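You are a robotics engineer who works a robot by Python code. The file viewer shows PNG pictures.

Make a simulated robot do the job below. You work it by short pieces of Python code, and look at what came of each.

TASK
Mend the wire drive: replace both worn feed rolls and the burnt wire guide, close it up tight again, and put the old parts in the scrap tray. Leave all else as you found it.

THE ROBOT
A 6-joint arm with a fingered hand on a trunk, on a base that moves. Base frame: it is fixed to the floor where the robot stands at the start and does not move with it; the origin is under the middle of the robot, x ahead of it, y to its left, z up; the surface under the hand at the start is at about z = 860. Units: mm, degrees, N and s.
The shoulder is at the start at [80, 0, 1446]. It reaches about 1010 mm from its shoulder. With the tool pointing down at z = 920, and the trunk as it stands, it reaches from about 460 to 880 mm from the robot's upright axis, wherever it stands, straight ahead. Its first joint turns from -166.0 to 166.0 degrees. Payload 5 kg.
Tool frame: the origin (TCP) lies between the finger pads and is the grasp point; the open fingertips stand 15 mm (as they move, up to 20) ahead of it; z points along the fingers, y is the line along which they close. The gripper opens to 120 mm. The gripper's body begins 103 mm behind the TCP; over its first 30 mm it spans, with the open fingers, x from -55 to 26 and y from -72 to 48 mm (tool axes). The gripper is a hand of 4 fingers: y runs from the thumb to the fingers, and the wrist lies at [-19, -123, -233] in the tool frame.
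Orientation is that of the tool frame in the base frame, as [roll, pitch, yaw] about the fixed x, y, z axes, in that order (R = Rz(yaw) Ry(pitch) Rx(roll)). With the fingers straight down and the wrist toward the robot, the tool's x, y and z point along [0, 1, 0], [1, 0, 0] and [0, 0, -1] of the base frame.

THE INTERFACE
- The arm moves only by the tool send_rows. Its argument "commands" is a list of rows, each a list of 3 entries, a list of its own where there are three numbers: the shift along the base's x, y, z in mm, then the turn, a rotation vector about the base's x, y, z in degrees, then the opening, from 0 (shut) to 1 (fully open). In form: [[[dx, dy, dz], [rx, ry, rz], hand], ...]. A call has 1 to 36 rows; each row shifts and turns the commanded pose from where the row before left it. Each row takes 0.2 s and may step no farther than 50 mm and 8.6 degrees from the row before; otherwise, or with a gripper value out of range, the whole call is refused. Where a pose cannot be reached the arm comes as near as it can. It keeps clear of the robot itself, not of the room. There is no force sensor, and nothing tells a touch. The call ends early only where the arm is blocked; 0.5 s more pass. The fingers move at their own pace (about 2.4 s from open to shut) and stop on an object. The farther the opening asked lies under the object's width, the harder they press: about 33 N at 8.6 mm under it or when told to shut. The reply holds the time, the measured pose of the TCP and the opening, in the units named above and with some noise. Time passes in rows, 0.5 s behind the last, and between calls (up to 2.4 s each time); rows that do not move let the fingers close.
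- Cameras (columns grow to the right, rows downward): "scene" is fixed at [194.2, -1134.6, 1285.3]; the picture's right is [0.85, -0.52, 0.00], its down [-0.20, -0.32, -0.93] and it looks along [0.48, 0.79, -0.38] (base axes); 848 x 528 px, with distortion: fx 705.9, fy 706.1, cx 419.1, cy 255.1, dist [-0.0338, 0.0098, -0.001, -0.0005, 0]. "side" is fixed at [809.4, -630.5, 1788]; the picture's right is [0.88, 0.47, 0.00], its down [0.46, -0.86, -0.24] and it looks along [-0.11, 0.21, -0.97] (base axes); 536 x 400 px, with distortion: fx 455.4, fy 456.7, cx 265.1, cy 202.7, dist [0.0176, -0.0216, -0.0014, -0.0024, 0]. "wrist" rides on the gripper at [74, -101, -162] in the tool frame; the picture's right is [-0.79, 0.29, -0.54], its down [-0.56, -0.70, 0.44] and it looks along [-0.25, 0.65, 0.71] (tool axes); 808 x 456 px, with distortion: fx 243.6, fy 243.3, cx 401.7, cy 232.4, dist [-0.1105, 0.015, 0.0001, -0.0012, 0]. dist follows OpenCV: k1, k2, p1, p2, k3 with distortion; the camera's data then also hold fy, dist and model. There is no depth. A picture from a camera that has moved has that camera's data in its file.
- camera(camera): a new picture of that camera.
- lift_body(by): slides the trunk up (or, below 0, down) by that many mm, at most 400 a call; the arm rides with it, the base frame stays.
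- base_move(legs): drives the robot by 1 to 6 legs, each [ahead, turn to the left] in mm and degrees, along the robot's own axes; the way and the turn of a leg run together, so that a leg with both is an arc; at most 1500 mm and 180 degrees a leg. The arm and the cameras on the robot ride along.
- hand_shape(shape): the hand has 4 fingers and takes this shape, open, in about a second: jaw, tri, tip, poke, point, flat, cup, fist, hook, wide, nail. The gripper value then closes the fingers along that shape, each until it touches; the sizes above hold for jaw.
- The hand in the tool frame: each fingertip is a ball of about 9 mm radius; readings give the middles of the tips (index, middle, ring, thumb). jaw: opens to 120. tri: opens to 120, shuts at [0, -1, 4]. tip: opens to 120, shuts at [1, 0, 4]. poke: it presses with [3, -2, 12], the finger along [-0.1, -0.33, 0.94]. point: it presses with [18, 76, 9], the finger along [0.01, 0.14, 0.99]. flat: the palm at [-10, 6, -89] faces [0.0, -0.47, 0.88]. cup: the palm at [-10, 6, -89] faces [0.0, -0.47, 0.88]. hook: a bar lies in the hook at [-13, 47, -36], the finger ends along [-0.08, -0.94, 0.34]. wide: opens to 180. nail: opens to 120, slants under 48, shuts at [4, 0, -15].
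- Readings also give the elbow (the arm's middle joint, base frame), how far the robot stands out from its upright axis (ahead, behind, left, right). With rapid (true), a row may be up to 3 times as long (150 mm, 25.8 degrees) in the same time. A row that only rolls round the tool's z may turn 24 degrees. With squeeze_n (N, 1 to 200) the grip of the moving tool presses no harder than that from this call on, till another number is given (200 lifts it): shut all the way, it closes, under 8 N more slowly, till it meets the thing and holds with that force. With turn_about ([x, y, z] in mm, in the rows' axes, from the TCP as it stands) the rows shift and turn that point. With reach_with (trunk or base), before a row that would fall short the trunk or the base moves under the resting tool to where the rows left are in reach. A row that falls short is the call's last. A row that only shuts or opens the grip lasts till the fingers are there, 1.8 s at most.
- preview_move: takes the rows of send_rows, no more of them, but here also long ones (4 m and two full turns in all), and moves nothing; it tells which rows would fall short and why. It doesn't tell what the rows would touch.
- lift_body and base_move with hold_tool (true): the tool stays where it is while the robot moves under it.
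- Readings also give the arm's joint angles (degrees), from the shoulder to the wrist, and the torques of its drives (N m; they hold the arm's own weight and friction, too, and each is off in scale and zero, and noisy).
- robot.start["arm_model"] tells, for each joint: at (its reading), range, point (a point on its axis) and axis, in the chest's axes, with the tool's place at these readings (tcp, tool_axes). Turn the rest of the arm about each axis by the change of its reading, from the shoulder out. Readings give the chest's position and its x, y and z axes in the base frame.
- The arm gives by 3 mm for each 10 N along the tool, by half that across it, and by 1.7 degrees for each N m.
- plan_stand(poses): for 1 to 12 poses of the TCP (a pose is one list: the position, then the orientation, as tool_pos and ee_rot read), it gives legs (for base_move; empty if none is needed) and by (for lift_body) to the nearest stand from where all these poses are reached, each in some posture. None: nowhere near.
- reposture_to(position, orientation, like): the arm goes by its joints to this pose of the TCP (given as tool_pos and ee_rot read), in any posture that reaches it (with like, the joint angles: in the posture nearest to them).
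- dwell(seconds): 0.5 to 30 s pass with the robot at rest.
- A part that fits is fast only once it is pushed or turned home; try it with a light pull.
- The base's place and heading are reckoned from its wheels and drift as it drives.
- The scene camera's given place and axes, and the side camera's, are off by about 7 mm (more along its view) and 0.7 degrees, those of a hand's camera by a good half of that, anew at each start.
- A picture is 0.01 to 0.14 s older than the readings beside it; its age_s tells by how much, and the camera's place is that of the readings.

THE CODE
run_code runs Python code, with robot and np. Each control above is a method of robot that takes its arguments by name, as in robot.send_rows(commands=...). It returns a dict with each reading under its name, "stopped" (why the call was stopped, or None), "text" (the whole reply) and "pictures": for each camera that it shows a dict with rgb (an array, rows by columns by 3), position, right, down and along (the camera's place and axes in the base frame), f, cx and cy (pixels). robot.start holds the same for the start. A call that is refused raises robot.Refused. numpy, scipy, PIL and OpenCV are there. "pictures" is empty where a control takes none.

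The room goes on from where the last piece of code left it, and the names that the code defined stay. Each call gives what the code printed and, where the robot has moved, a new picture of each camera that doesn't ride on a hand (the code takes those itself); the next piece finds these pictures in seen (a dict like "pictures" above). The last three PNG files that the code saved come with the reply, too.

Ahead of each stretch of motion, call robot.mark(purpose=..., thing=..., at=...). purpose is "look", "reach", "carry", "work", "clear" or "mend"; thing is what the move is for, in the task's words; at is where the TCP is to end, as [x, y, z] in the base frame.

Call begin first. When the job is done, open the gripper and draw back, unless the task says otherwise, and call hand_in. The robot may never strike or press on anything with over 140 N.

Request:
begin()

```text
The code runs in /workdir/runs/start0.
clock: 0.0
tool_pos: [559.7, -444.0, 1117.8]
ee_rot: [180.0, 0.0, 90.0]
grip_width: 119.6
shape: jaw
fingertips: [[7.0, 68.9, 3.6], [-14.2, 68.8, 5.8], [-35.8, 68.8, 0.2], [0.1, -69.6, 2.0]]
joint angles: [52.4, 41.2, 0.0, 88.0, 29.3, -102.8, -39.0]
joint torques: [3.44, 31.51, -2.76, 8.7, 1.26, 0.56, -0.03]
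elbow: [263.3, -238.8, 1165.0]
trunk travel left (down, up): [-725.0, 115.0]
robot x, y, heading: [0.1, 3.0, 0.2]
stands out: [652.0, 296.0, 338.0, 519.0]
chest position: [-0.2, 0.5, 1445.1]
chest axes: [[1.0, 0.0, -0.0001], [0.0, 1.0, 0.0002], [0.0001, -0.0002, 1.0]]
at 0 s; pictures: scene, side
```

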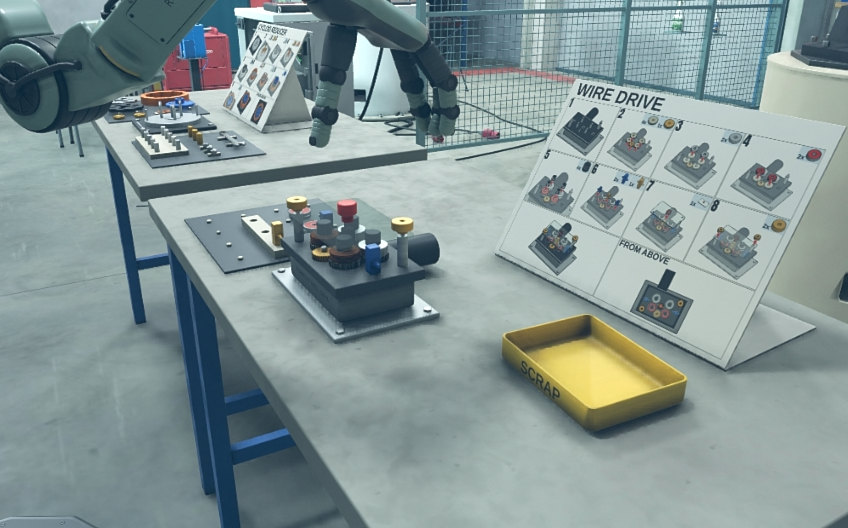

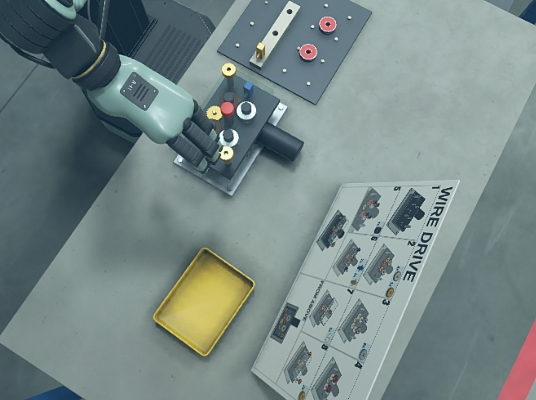

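```python
from PIL import Image
import cv2
print(robot.start.keys())
print(robot.start['arm_model'])
P={}
for c in ['scene','side','wrist']:
    r=robot.camera(camera=c)
    P[c]=r['pictures'][c]
    print({k:v for k,v in P[c].items() if k!='rgb'})
def crop(p,box,s,name):
    im=Image.fromarray(p['rgb'] if isinstance(p,dict) else p).crop(box)
    im=im.resize((int(im.width*s),int(im.height*s)),Image.LANCZOS); im.save(name)
crop(P['scene'],(490,70,848,380),4,'a.png')
crop(P['scene'],(180,180,460,345),5,'b.png')
crop(P['wrist'],(0,0,808,456),2,'c.png')
```

```text
dict_keys(['stopped', 'text', 'clock', 'tool_pos', 'ee_rot', 'grip_width', 'shape', 'fingertips', 'joint angles', 'joint torques', 'elbow', 'trunk travel left (down, up)', 'robot x, y, heading', 'stands out', 'chest position', 'chest axes', 'pictures', 'arm_model'])
{'at': [52.45, 41.23, 0.0, 87.99, 29.27, -102.75, -39.04], 'range': [[-164.0, 164.0], [-66.0, 124.0], [0.0, 0.0], [2.0, 147.0], [-164.0, 164.0], [-115.0, 115.0], [-172.0, 172.0]], 'point': [[79.9, 0.3, 105.1], [79.9, 0.2, 0.1], [128.9, -63.6, -91.8], [261.2, -235.6, -280.5], [327.4, -321.8, -241.8], [436.6, -463.7, -95.6], [478.7, -463.8, -151.5]], 'axis': [[0.0001, -0.0002, -1.0], [-0.7928, -0.6095, 0.0], [0.0, 0.0, 0.0], [-0.7928, -0.6095, 0.0], [0.4721, -0.6142, 0.6324], [-0.5032, -0.7768, -0.3787], [0.6017, -0.0004, -0.7987]], 'slides': [False, False, False, False, False, False, False], 'tcp': [559.5, -444.4, -328.6], 'tool_axes': [[0.0001, 1.0, -0.0004], [1.0, -0.0001, -0.0001], [-0.0001, -0.0004, -1.0]]}
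{'position': array([  194.2, -1134.6,  1285.3]), 'right': array([ 0.8528, -0.5223,  0.    ]), 'down': array([-0.1973, -0.3222, -0.9259]), 'along': array([ 0.4836,  0.7896, -0.3778]), 'f': 705.9, 'cx': 419.1, 'cy': 255.1, 'fy': 706.1, 'dist': array([-0.0338,  0.0098, -0.001 , -0.0005,  0.    ]), 'model': 'radial', 'age_s': 0.058}
{'position': array([ 809.4, -630.5, 1788. ]), 'right': array([0.8807, 0.4737, 0.    ]), 'down': array([ 0.46  , -0.8552, -0.2387]), 'along': array([-0.1131,  0.2103, -0.9711]), 'f': 455.4, 'cx': 265.1, 'cy': 202.7, 'fy': 456.7, 'dist': array([ 0.0176, -0.0216, -0.0014, -0.0024,  0.    ]), 'model': 'radial', 'age_s': 0.049}
{'position': array([ 457.8, -369. , 1278.4]), 'right': array([ 0.2877, -0.7894,  0.5423]), 'down': array([-0.7012, -0.5593, -0.4422]), 'along': array([ 0.6524, -0.253 , -0.7144]), 'f': 243.6, 'cx': 401.7, 'cy': 232.4, 'fy': 243.3, 'dist': array([-1.105e-01,  1.500e-02,  1.000e-04, -1.200e-03,  0.000e+00]), 'model': 'radial', 'age_s': 0.013}
at 0 s; pictures: a.png, b.png, c.png
```

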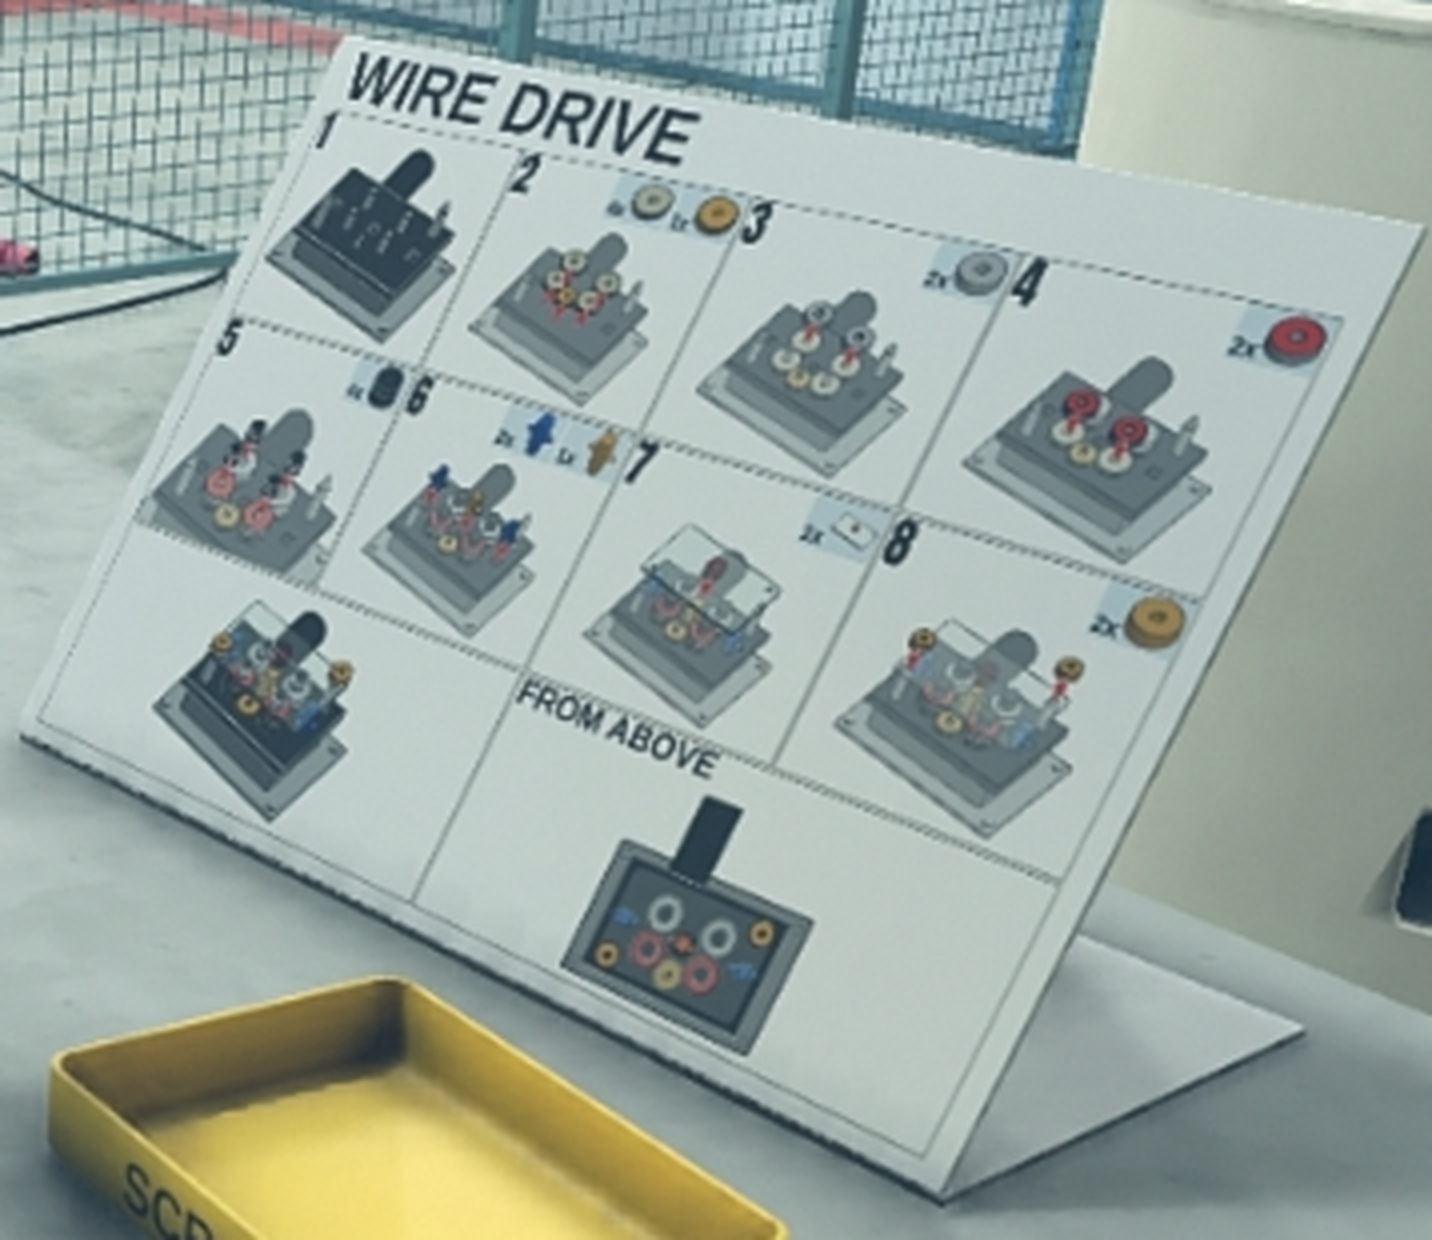

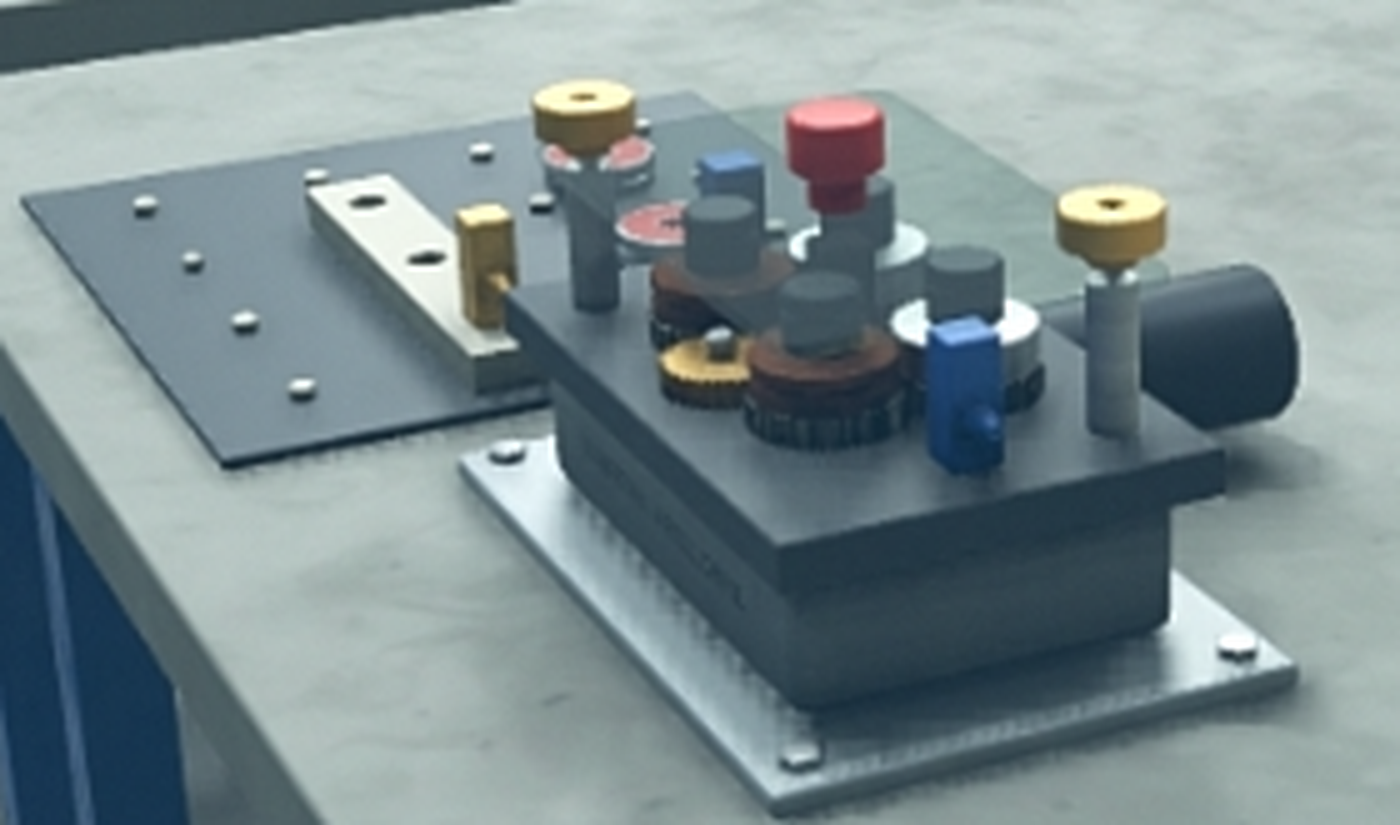

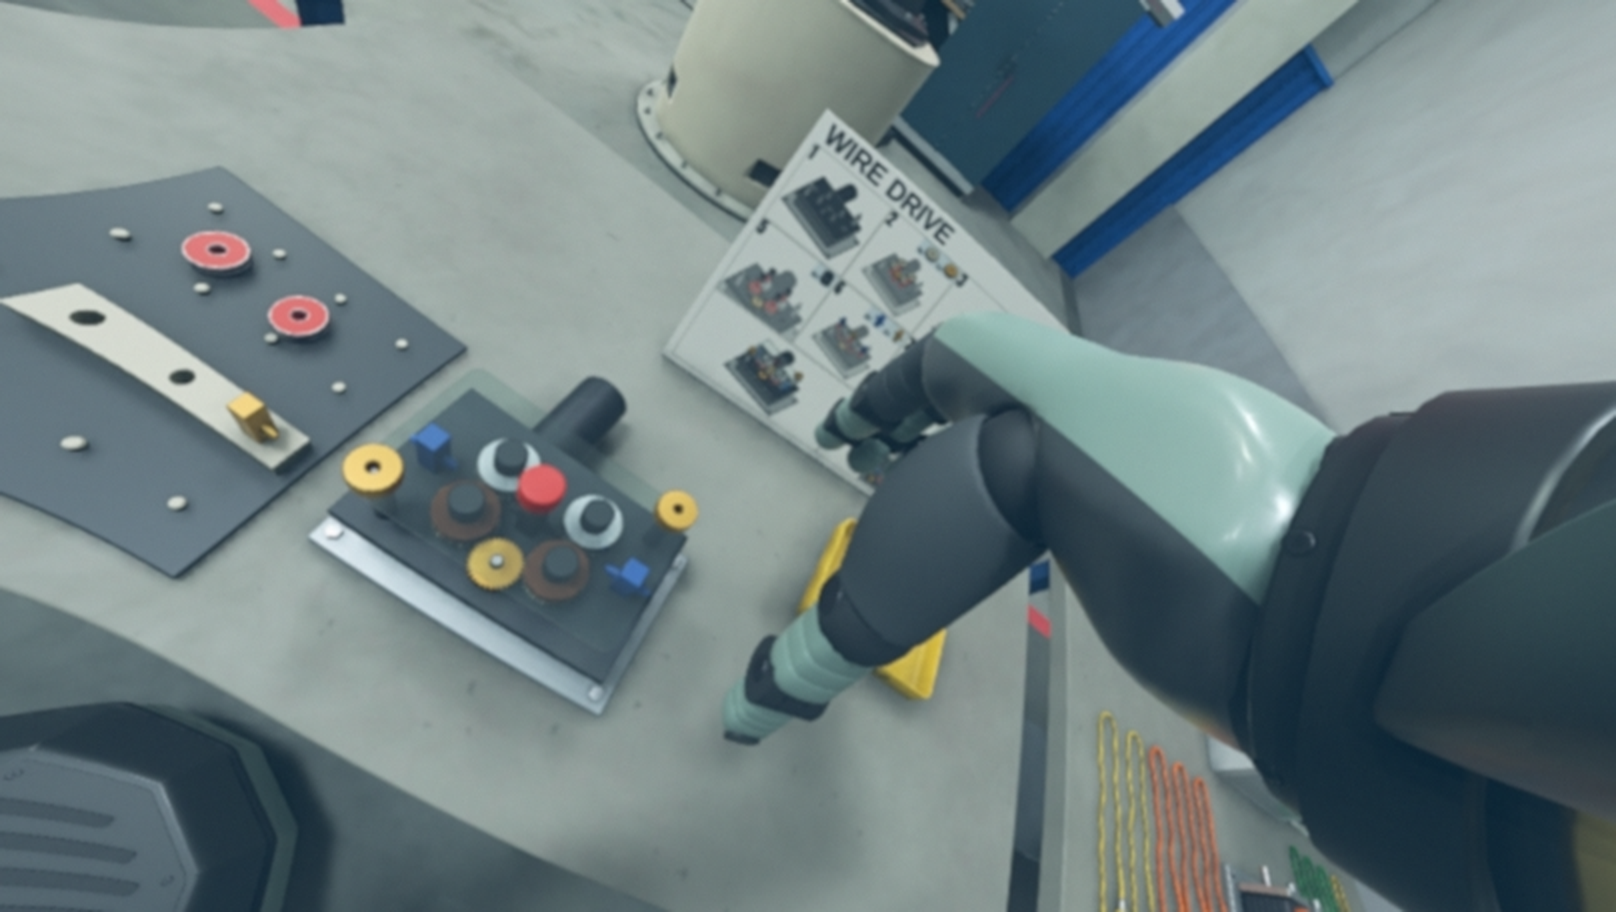

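```python
def avg(c,n=8):
    L=[robot.camera(camera=c)['pictures'][c] for i in range(n)]
    p=dict(L[-1]); p['rgb']=np.clip(np.mean([l['rgb'].astype(float) for l in L],0)+.5,0,255).astype(np.uint8)
    for k in ['position','right','down','along']: p[k]=np.mean([l[k] for l in L],0)
    return p
P0={c:avg(c,10) for c in ['scene','side','wrist']}
src=np.float32([[576,79],[846,126],[726,369],[495,254]])
dst=np.float32([[0,0],[1600,0],[1600,1200],[0,1200]])
H=cv2.getPerspectiveTransform(src,dst)
w=cv2.warpPerspective(P0['scene']['rgb'],H,(1600,1200),flags=cv2.INTER_LANCZOS4)
Image.fromarray(w).save('a.png')
crop(P0['side'],(160,0,390,210),6,'b.png')
crop(P0['wrist'],(140,170,370,370),6,'c.png')
```

```text
at 0 s; pictures: a.png, b.png, c.png
```

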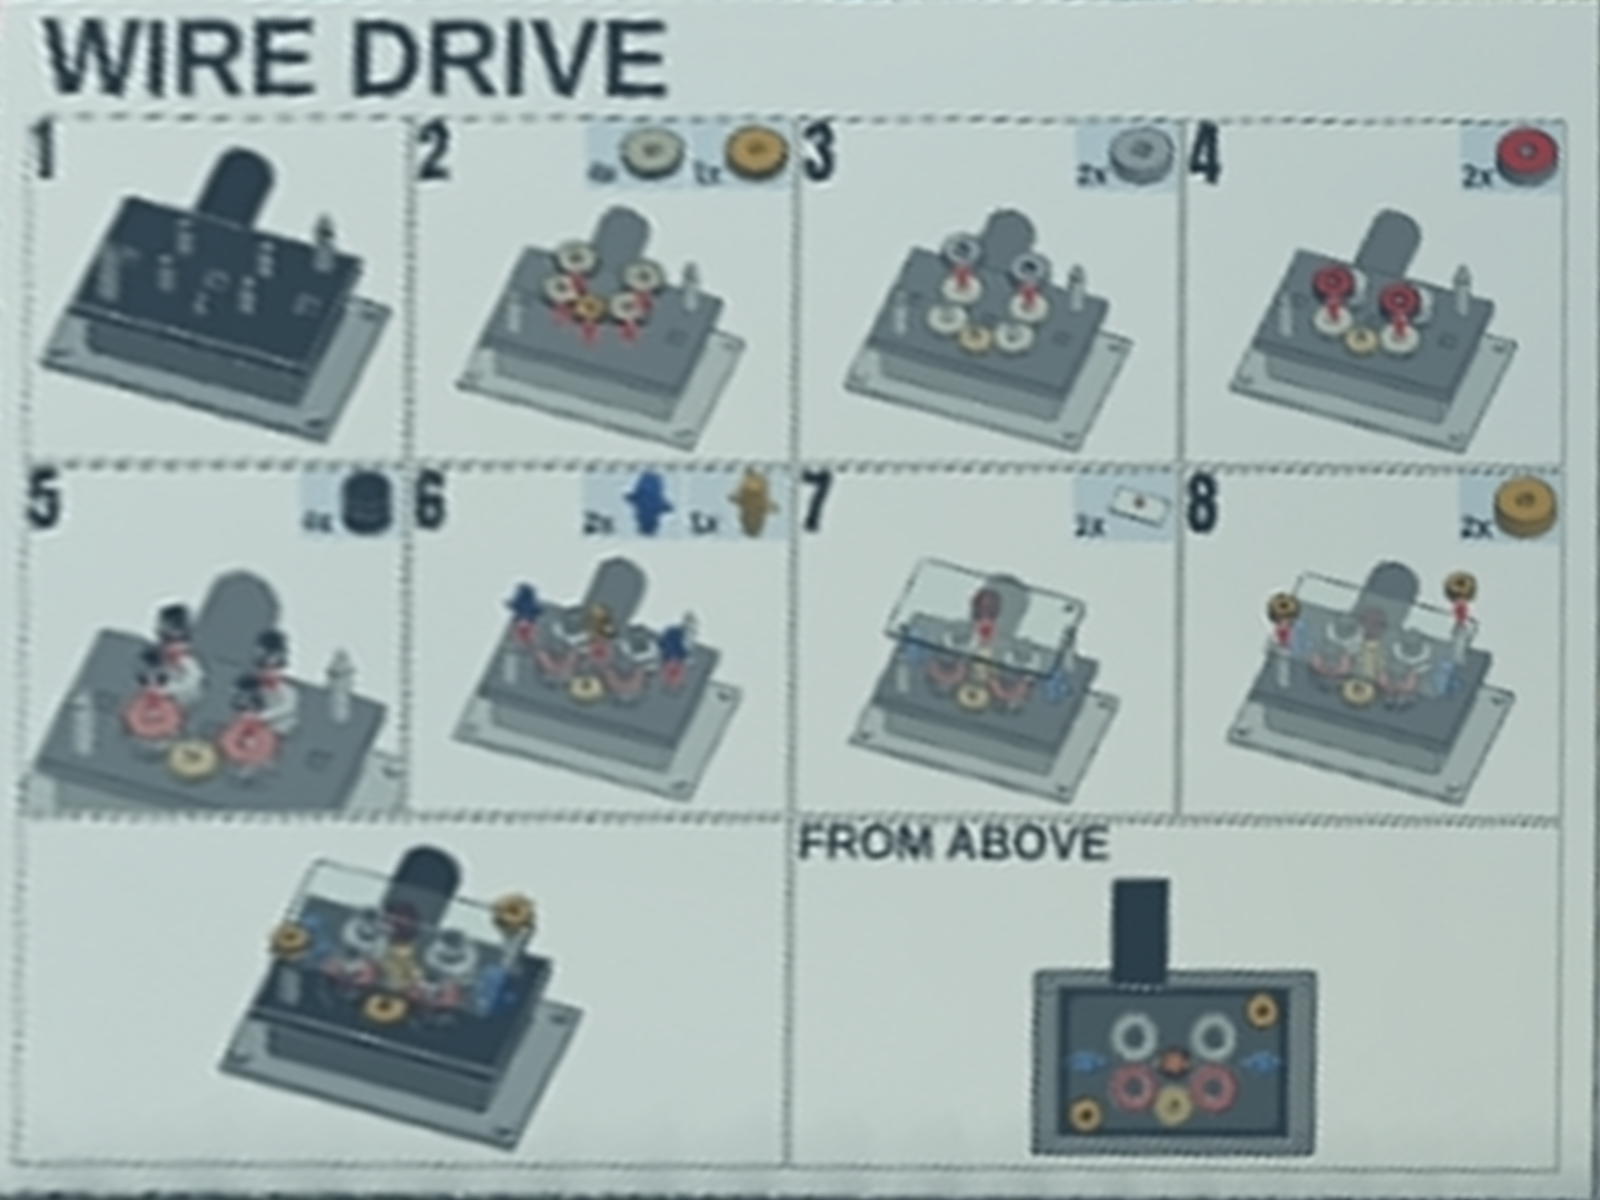

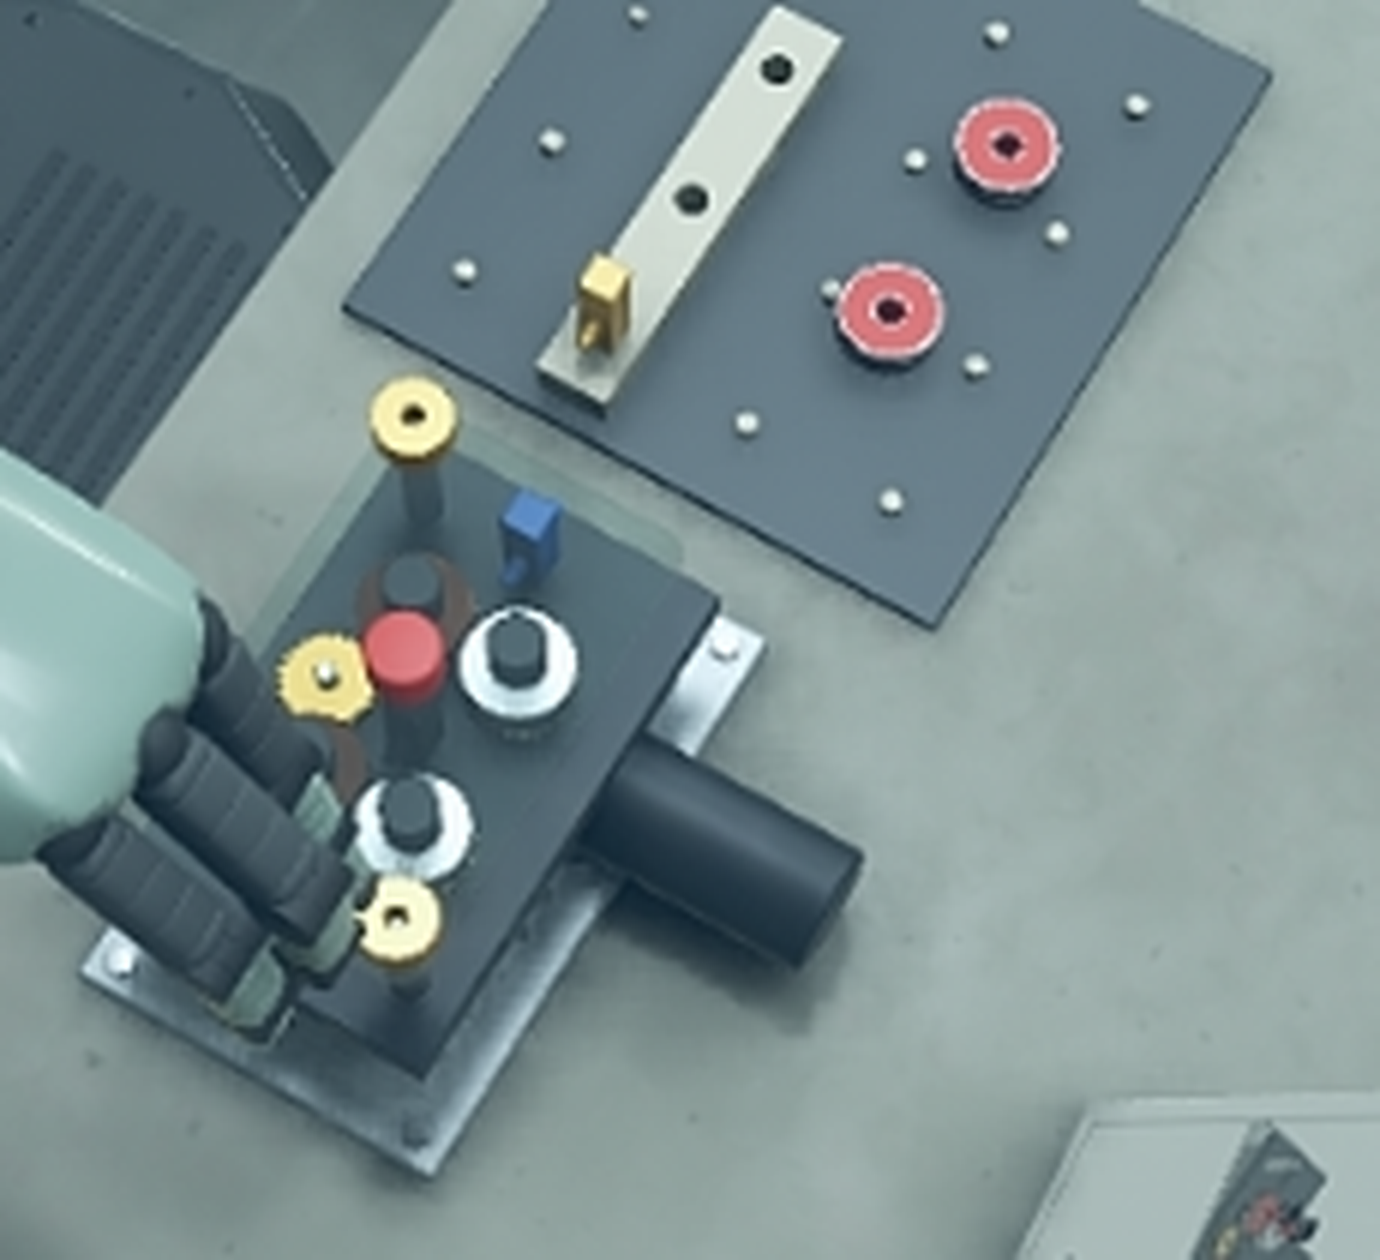

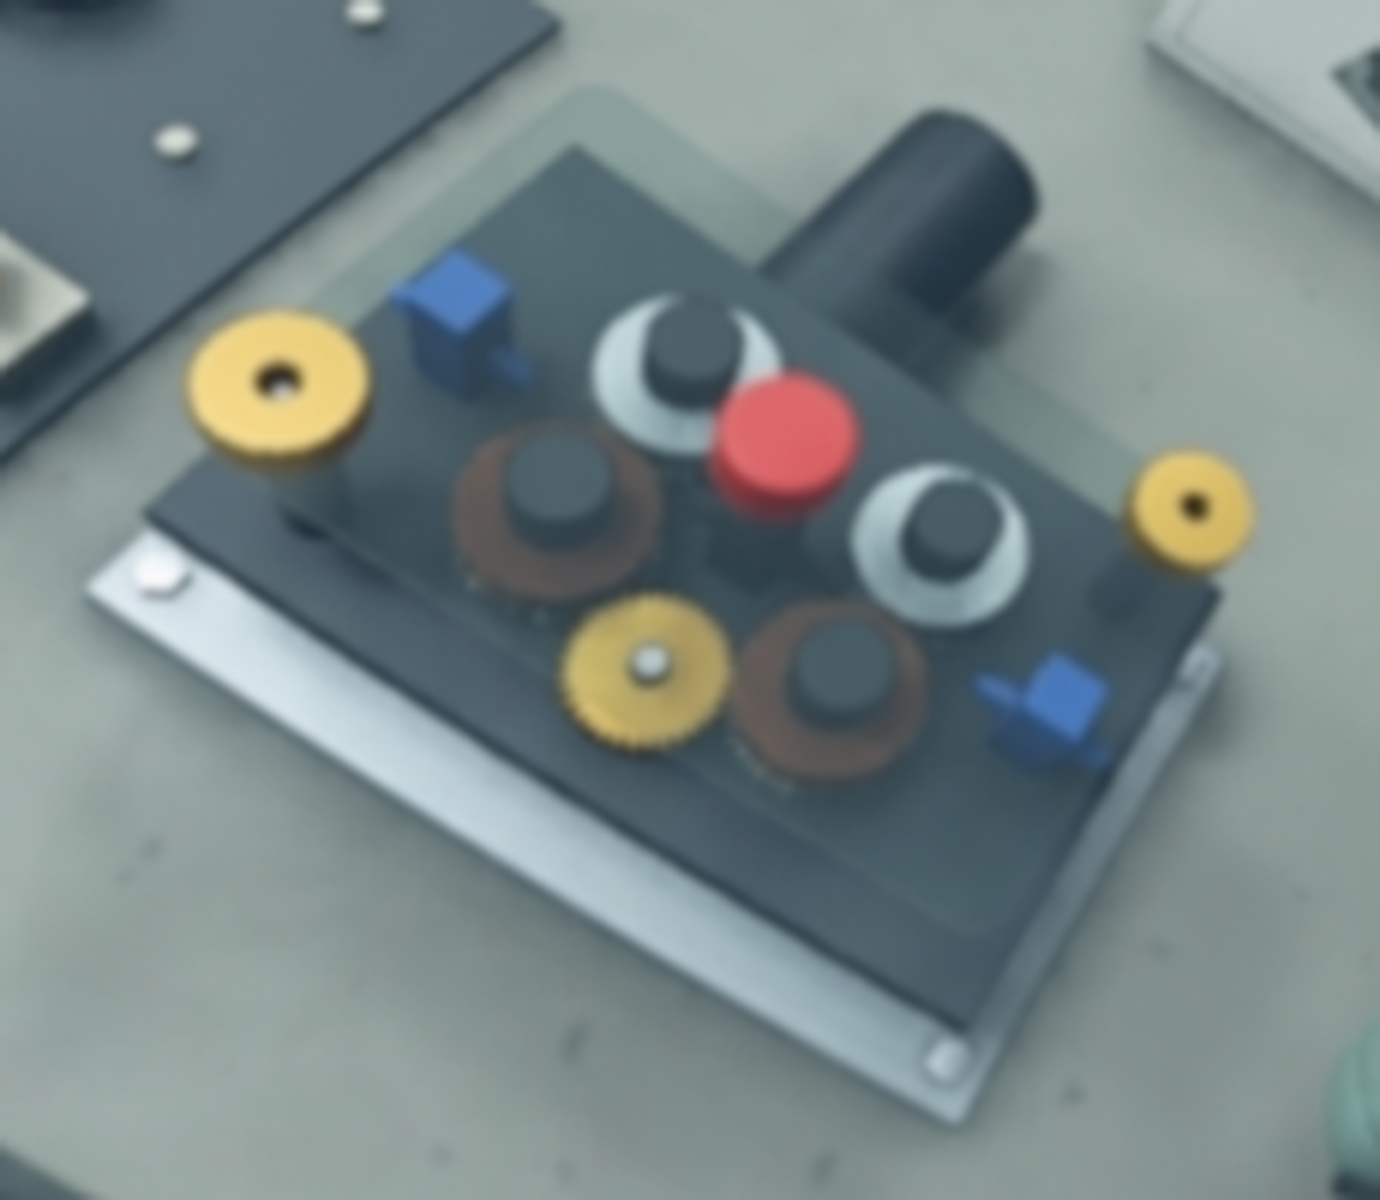

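```python
from PIL import ImageDraw
from scipy.spatial.transform import Rotation as Rot
from scipy.optimize import least_squares
np.set_printoptions(precision=2,suppress=True,linewidth=150)
def Kof(p): return np.array([[p['f'],0,p['cx']],[0,p['fy'],p['cy']],[0,0,1.]])
def Rof(p):
    R=np.array([p['right'],p['down'],p['along']]); u,s,v=np.linalg.svd(R); return u@v
def proj(p,X):
    X=np.atleast_2d(np.array(X,float)); c=(X-p['position'])@Rof(p).T
    x=c[:,0]/c[:,2];y=c[:,1]/c[:,2];r2=x*x+y*y;k1,k2,p1,p2,k3=p['dist']
    d=1+k1*r2+k2*r2**2+k3*r2**3
    xd=x*d+2*p1*x*y+p2*(r2+2*x*x);yd=y*d+p1*(r2+2*y*y)+2*p2*x*y
    return np.c_[p['f']*xd+p['cx'],p['fy']*yd+p['cy']]
def ray(p,uv):
    n=cv2.undistortPointsIter(np.array(uv,float).reshape(1,1,2),Kof(p),np.array(p['dist']),None,None,(3,100,1e-9)).ravel()
    d=Rof(p).T@np.r_[n,1]; return d/np.linalg.norm(d)
def onz(p,uv,z):
    d=ray(p,uv); return p['position']+d*(z-p['position'][2])/d[2]
def tri(obs):
    A=np.zeros((3,3));b=np.zeros(3)
    for p,uv in obs:
        d=ray(p,uv);M=np.eye(3)-np.outer(d,d);A+=M;b+=M@p['position']
    X=np.linalg.solve(A,b)
    return X,[np.round(proj(p,X)[0]-uv,1) for p,uv in obs]
def zoom(p,box,s,name,pts=None,lines=None,gain=1,gam=1):
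    rgb=p['rgb'] if isinstance(p,dict) else p
    if gam!=1 or gain!=1: rgb=np.clip(255*(rgb/255.)**gam*gain,0,255).astype(np.uint8)
    im=Image.fromarray(rgb).crop(box); im=im.resize((int(im.width*s),int(im.height*s)),Image.BICUBIC)
    d=ImageDraw.Draw(im)
    T=lambda u,v:((u-box[0]+.5)*s,(v-box[1]+.5)*s)
    for u in range((box[0]+9)//10*10,box[2],10):
        x,_=T(u,0); d.line([x,0,x,8],fill=(255,255,0)); d.text((x-8,10),str(u),fill=(255,255,0))
    for v in range((box[1]+9)//10*10,box[3],10):
        _,y=T(0,v); d.line([0,y,8,y],fill=(255,255,0)); d.text((10,y-5),str(v),fill=(255,255,0))
    if pts is not None:
        for u,v in pts:
            x,y=T(u,v); d.line([x-4,y,x+4,y],fill=(0,255,0)); d.line([x,y-4,x,y+4],fill=(0,255,0))
    if lines is not None:
        for L in lines: d.line([T(u,v) for u,v in L],fill=(0,255,0))
    if name: im.save(name)
    return im
def unz(box,s,x,y): return np.array([x/s+box[0]-.5,y/s+box[1]-.5])
zoom(P0['scene'],(270,185,430,295),10,'a.png',gam=0.7)
zoom(P0['scene'],(180,190,340,280),10,'b.png',gam=0.7)
zoom(P0['wrist'],(0,70,250,300),6,'c.png')
```

```text
at 0 s; pictures: a.png, b.png, c.png
```

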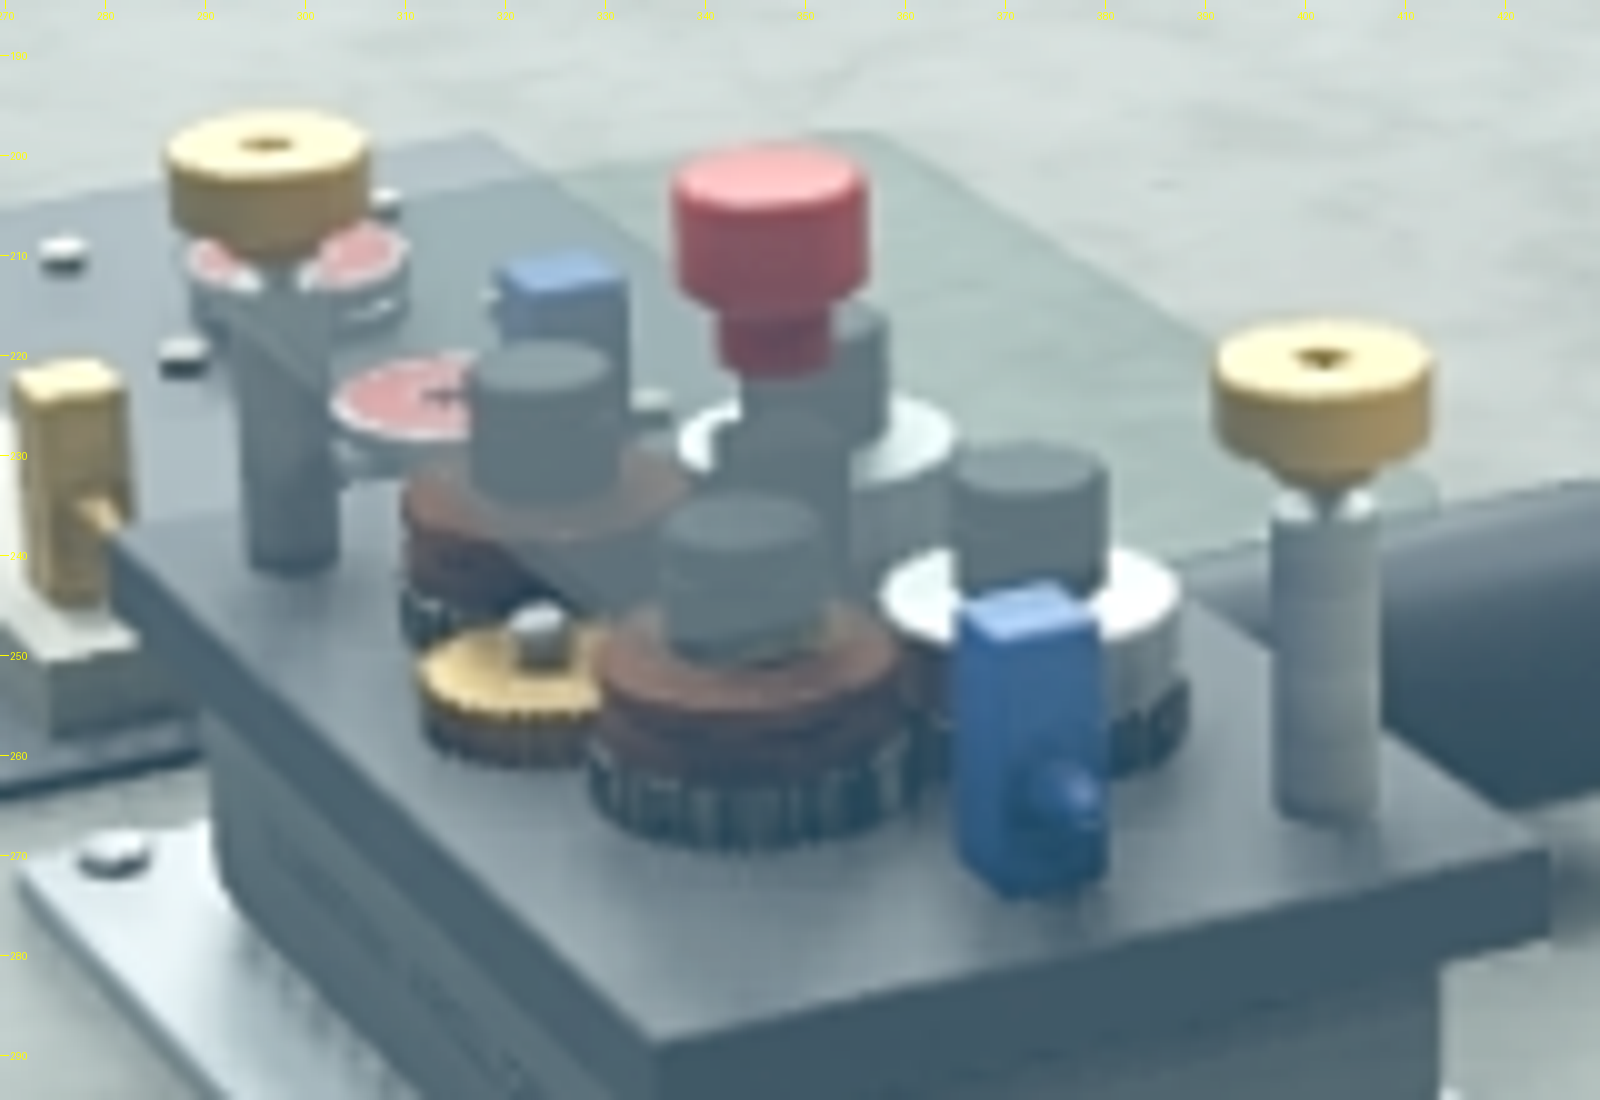

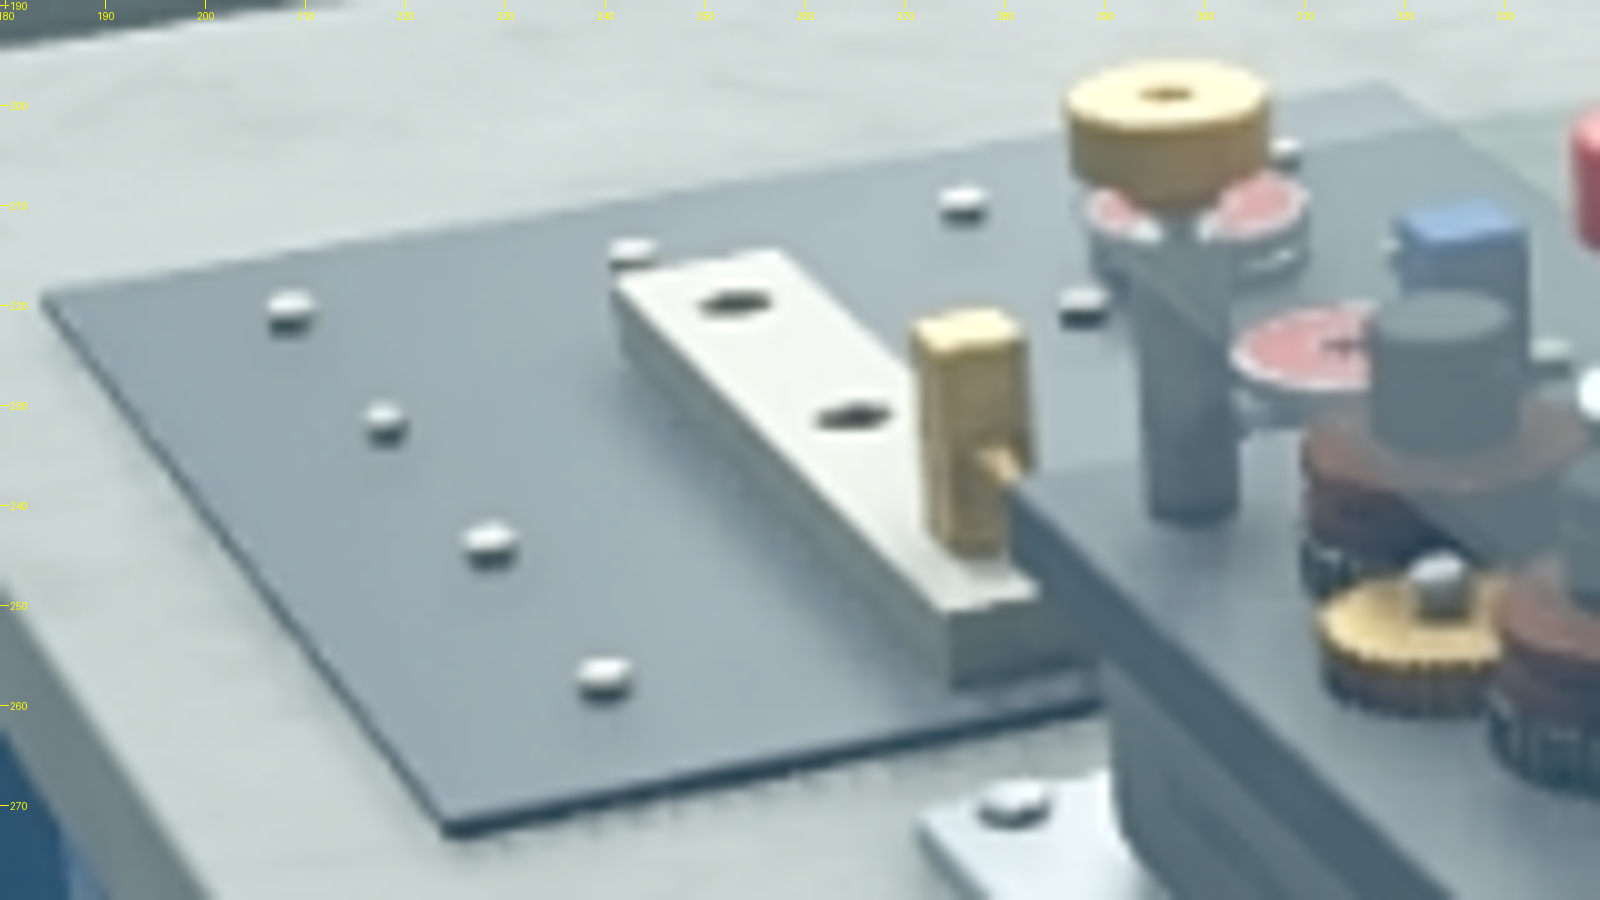

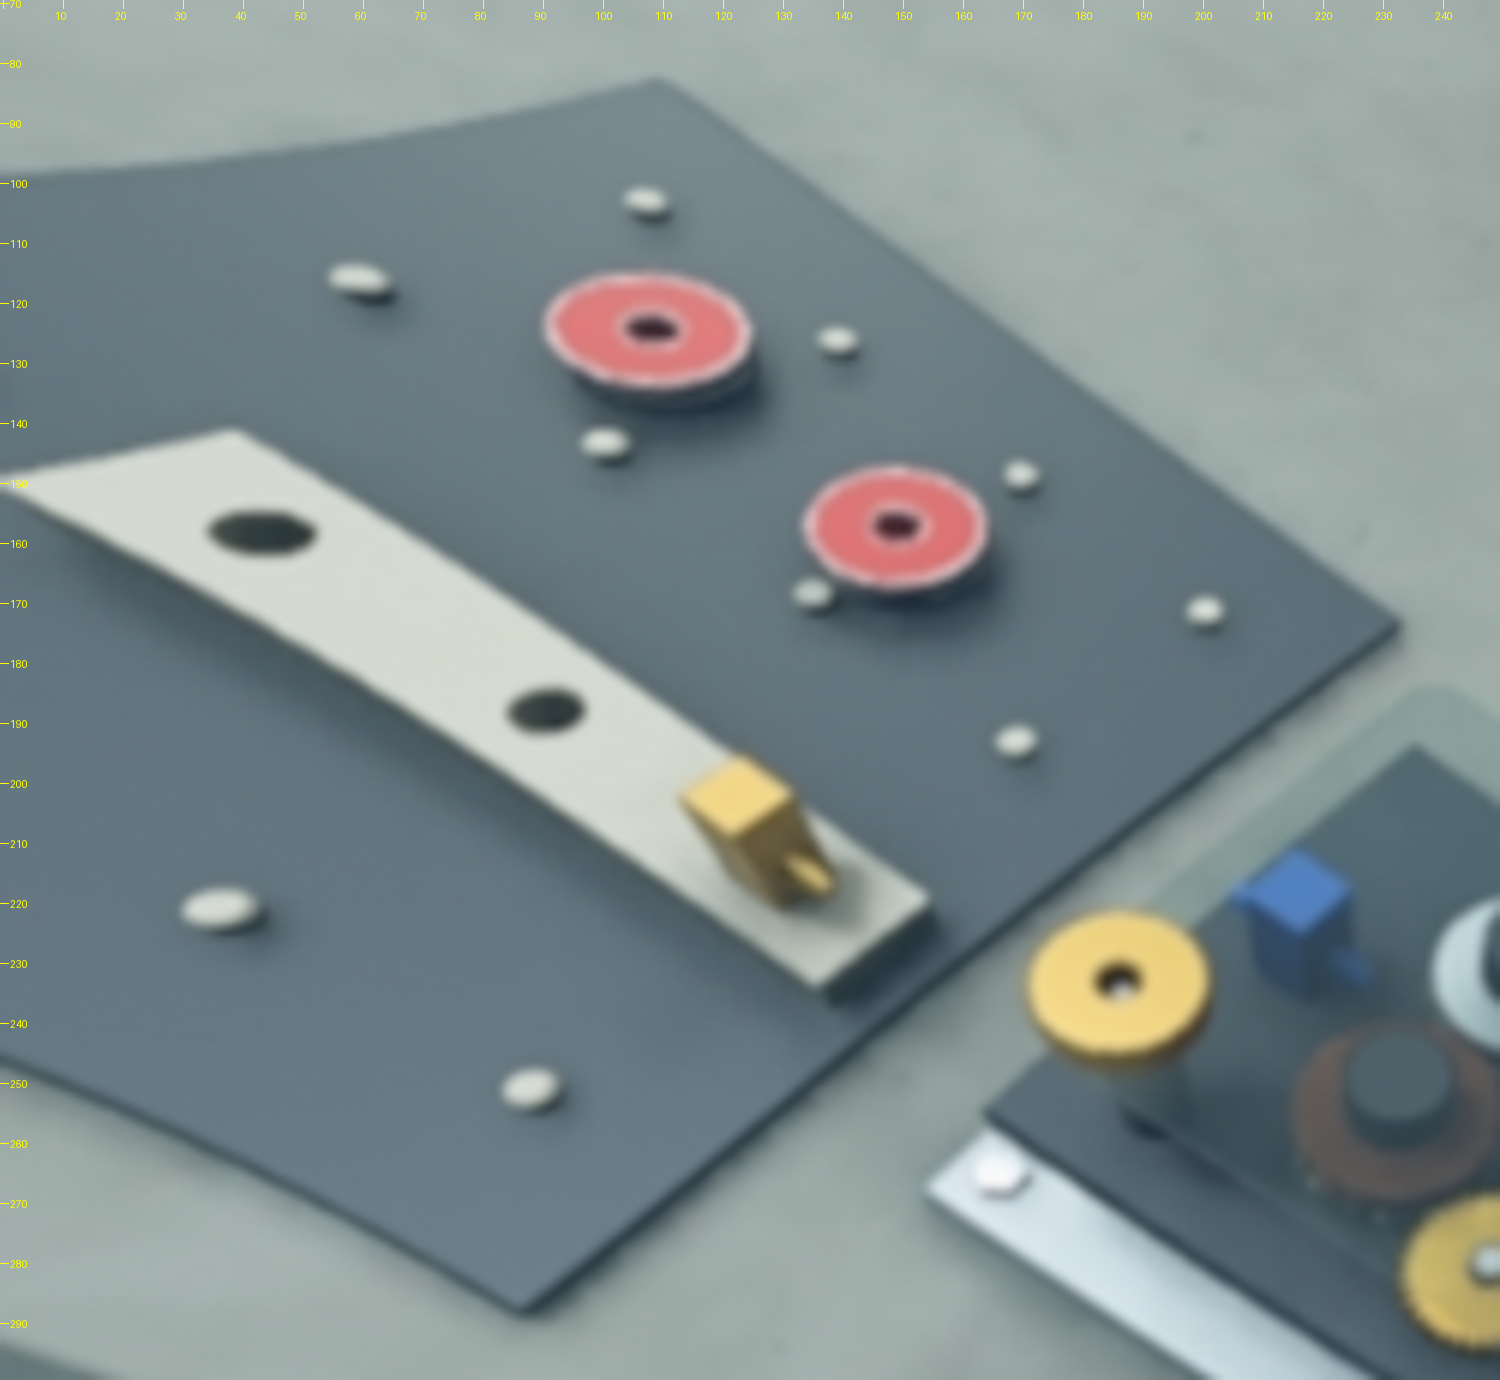

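```python
sa=lambda x,y:('scene',unz((270,185),10,x,y)); sb=lambda x,y:('scene',unz((180,190),10,x,y))
wc=lambda x,y:('wrist',unz((0,70),6,x,y)); wd=lambda x,y:('wrist',unz((140,170),6,x,y)); sd=lambda x,y:('side',unz((160,0),6,x,y))
s5=lambda x,y:('scene',unz((180,180),5,x,y))
OB0=dict(
nutA=[sa(266,144),wc(1118,981),sd(413,414)],
nutB=[sa(1323,357),wd(1193,507),sd(397,916)],
knob=[sa(770,175),wd(789,432),sd(404,647)],
pin=[sa(538,617),wd(651,661),sd(326,673)],
new1=[wc(651,328),sd(1007,145)],
new2=[wc(896,526),sd(890,311),sa(445,396)],
h1=[sb(736,303),wc(262,532),sd(777,68)],
h2=[sb(854,416),wc(546,711),sd(691,198)],
gnew=[sb(966,329),wc(737,796),sd(604,273)],
s1=[sb(604,672),wc(530,1087),sd(464,270)],
s2=[sb(489,538),wc(220,907),sd(551,140)],
s3=[sb(385,416),sd(638,13)],
m1=[wc(1015,741),sd(746,422)],
m2=[wc(812,593),sd(830,289)],
m3=[wc(604,442),sd(915,159),sb(1083,300)],
m4=[wc(358,278),sd(996,32),sb(963,199)],
f1=[wc(1205,610),sd(890,499)],
f2=[wc(1020,474),sd(975,365),sb(1551,350)],
f3=[wc(838,339),sd(1057,232)],
f4=[wc(645,200),sd(1136,104),sb(1283,148)],
matNR=[sb(450,825),wc(523,1308),sd(343,306)],
matFR=[wc(1403,622),sd(934,625)],
matFL=[sb(1380,83),wc(659,78),sd(1272,73)],
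plNL=[sa(105,535),wc(983,1111)],
plNR=[sa(655,1045),wd(968,1025)],
plFR=[sa(1550,845),wd(1222,592),sd(425,1075)],
plFL=[wd(577,145),sd(720,598)],
bNL=[sa(114,850),wc(998,1171)],
bNR=[s5(800,752),wd(946,1057),sd(120,961)],
bFR=[s5(1237,644),wd(1197,665),sd(415,1130)],
blueL=[sa(562,271),wd(459,291),sd(531,513)],
blueR=[sa(1030,612),wd(1066,697)],
capL=[sa(541,365),wd(561,478),sd(411,577)],
capR=[sa(741,521),wd(845,664)],
capFL=[wd(694,340),sd(517,643)],
capFR=[sa(1028,466),wd(955,521),sd(411,803)],
shTL=[('scene',np.array([576,78.7])),('wrist',np.array([413.3,54.3])),('side',np.array([459.5,180.]))],
shBL=[('scene',np.array([494.6,253.6])),('wrist',np.array([331.5,176.3])),('side',np.array([341,183.]))],
)
for k,v in OB0.items():
    X,e=tri([(P0[c],uv) for c,uv in v]); print(k,X,e)
```

```text
nutA [ 534.78 -256.71  995.17] [array([ 0.5, -3.2]), array([-2. ,  7.8]), array([3. , 0.5])]
nutB [ 614.   -404.84  993.2 ] [array([-1.1, -2.8]), array([0.8, 6.5]), array([ 4.1, -0.1])]
knob [ 574.49 -330.72 1003.98] [array([-0.3, -3. ]), array([-0.1,  7.2]), array([3.4, 0. ])]
pin [ 539.97 -329.68  948.2 ] [array([ 0.6, -2.8]), array([-0.8,  7.7]), array([3.6, 0.1])]
new1 [636.28 -19.11 908.32] [array([0.7, 0.4]), array([ 0.1, -0.4])]
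new2 [629.73 -87.79 889.77] [array([-1.7,  5.1]), array([2. , 0.2]), array([ 0.8, -2.9])]
h1 [547.96 -20.2  891.85] [array([ 1.3, -2.7]), array([-5.6,  5.3]), array([2.1, 0.9])]
h2 [545.52 -83.34 891.83] [array([ 1.1, -2.9]), array([-3.5,  5.9]), array([2.3, 0.7])]
gnew [ 543.26 -145.82  926.36] [array([ 0.8, -3.1]), array([-3.5,  6.3]), array([2.5, 1. ])]
s1 [ 483.19 -142.48  880.29] [array([ 1.3, -2.7]), array([-4.4,  7.6]), array([3. , 0.8])]
s2 [485.4  -80.03 881.13] [array([ 1.5, -2.6]), array([-7.2,  7.3]), array([2.7, 0.9])]
s3 [482.99 -17.16 879.06] [array([-1. , -0.5]), array([0.4, 0.8])]
m1 [ 602.88 -158.84  904.27] [array([1.7, 1.5]), array([ 0.5, -1.3])]
m2 [605.1  -98.8  904.72] [array([1.2, 0.9]), array([ 0.2, -0.8])]
m3 [608.12 -23.33 882.69] [array([-2.5,  4.9]), array([1.9, 0.6]), array([ 0.9, -2.8])]
m4 [610.42  39.4  882.78] [array([-3.6,  4.4]), array([1.7, 0.7]), array([ 1.1, -2.6])]
f1 [ 661.49 -159.09  901.04] [array([1.7, 1.6]), array([ 0.6, -1.5])]
f2 [666.09 -88.55 882.74] [array([-1.1,  4.8]), array([2. , 0.3]), array([ 0.3, -3. ])]
f3 [666.82 -36.87 900.41] [array([0.7, 0.6]), array([ 0.1, -0.5])]
f4 [670.57  36.31 883.29] [array([-1.7,  4. ]), array([1.5, 0.6]), array([ 0.5, -2.7])]
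matNR [ 449.24 -173.16  873.55] [array([ 1.4, -2.6]), array([-5.2,  8.9]), array([3.5, 0.8])]
matFR [ 696.61 -191.34  893.98] [array([1.6, 1.7]), array([ 0.8, -1.5])]
matFL [708.59  77.51 878.12] [array([ 0.7, -2.4]), array([-1.3,  3.8]), array([1.2, 0.2])]
plNL [ 522.82 -222.9   925.16] [array([ 2.9, -0.4]), array([-3.6,  2. ])]
plNR [ 516.59 -420.2   924.8 ] [array([ 3.2, -0.9]), array([-2.4,  2.3])]
plFR [ 632.98 -429.92  930.55] [array([-0.6, -2.3]), array([1. , 5.7]), array([ 4. , -0.5])]
plFL [ 636.31 -242.9   949.6 ] [array([2.2, 2.4]), array([ 1.1, -1.9])]
bNL [ 523.87 -213.35  872.05] [array([ 2.9, -0.4]), array([-3.2,  1.8])]
bNR [ 510.31 -432.93  878.38] [array([ 0.2, -2.4]), array([-0. ,  7.9]), array([4.7, 0.4])]
bFR [ 631.13 -439.91  881.79] [array([-0.2, -4. ]), array([-0.8,  6.3]), array([4.1, 0.9])]
blueL [ 576.9  -257.35  969.61] [array([ 0.1, -3.1]), array([-1. ,  6.5]), array([2.8, 0.3])]
blueR [ 579.06 -399.19  961.58] [array([ 2.2, -1. ]), array([-1.9,  1.6])]
capL [ 555.21 -297.19  971.52] [array([-0.3, -3.3]), array([-1.2,  6.9]), array([3.3, 0.7])]
capR [ 559.84 -356.63  963.74] [array([ 2.4, -0.9]), array([-2.2,  1.8])]
capFL [ 594.44 -302.27  984.48] [array([3. , 3.6]), array([ 1.7, -2.3])]
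capFR [ 593.11 -363.99  969.93] [array([-1. , -2.8]), array([0.3, 6.1]), array([3.6, 0.3])]
shTL [ 977.69 -313.45 1128.48] [array([-2. , -1.1]), array([1.2, 3.8]), array([ 3. , -1.5])]
shBL [ 829.57 -318.56  875.21] [array([-1.8, -4. ]), array([-0.1,  4.8]), array([3.4, 0.6])]
at 0 s; pictures: none, as the robot has not moved
```

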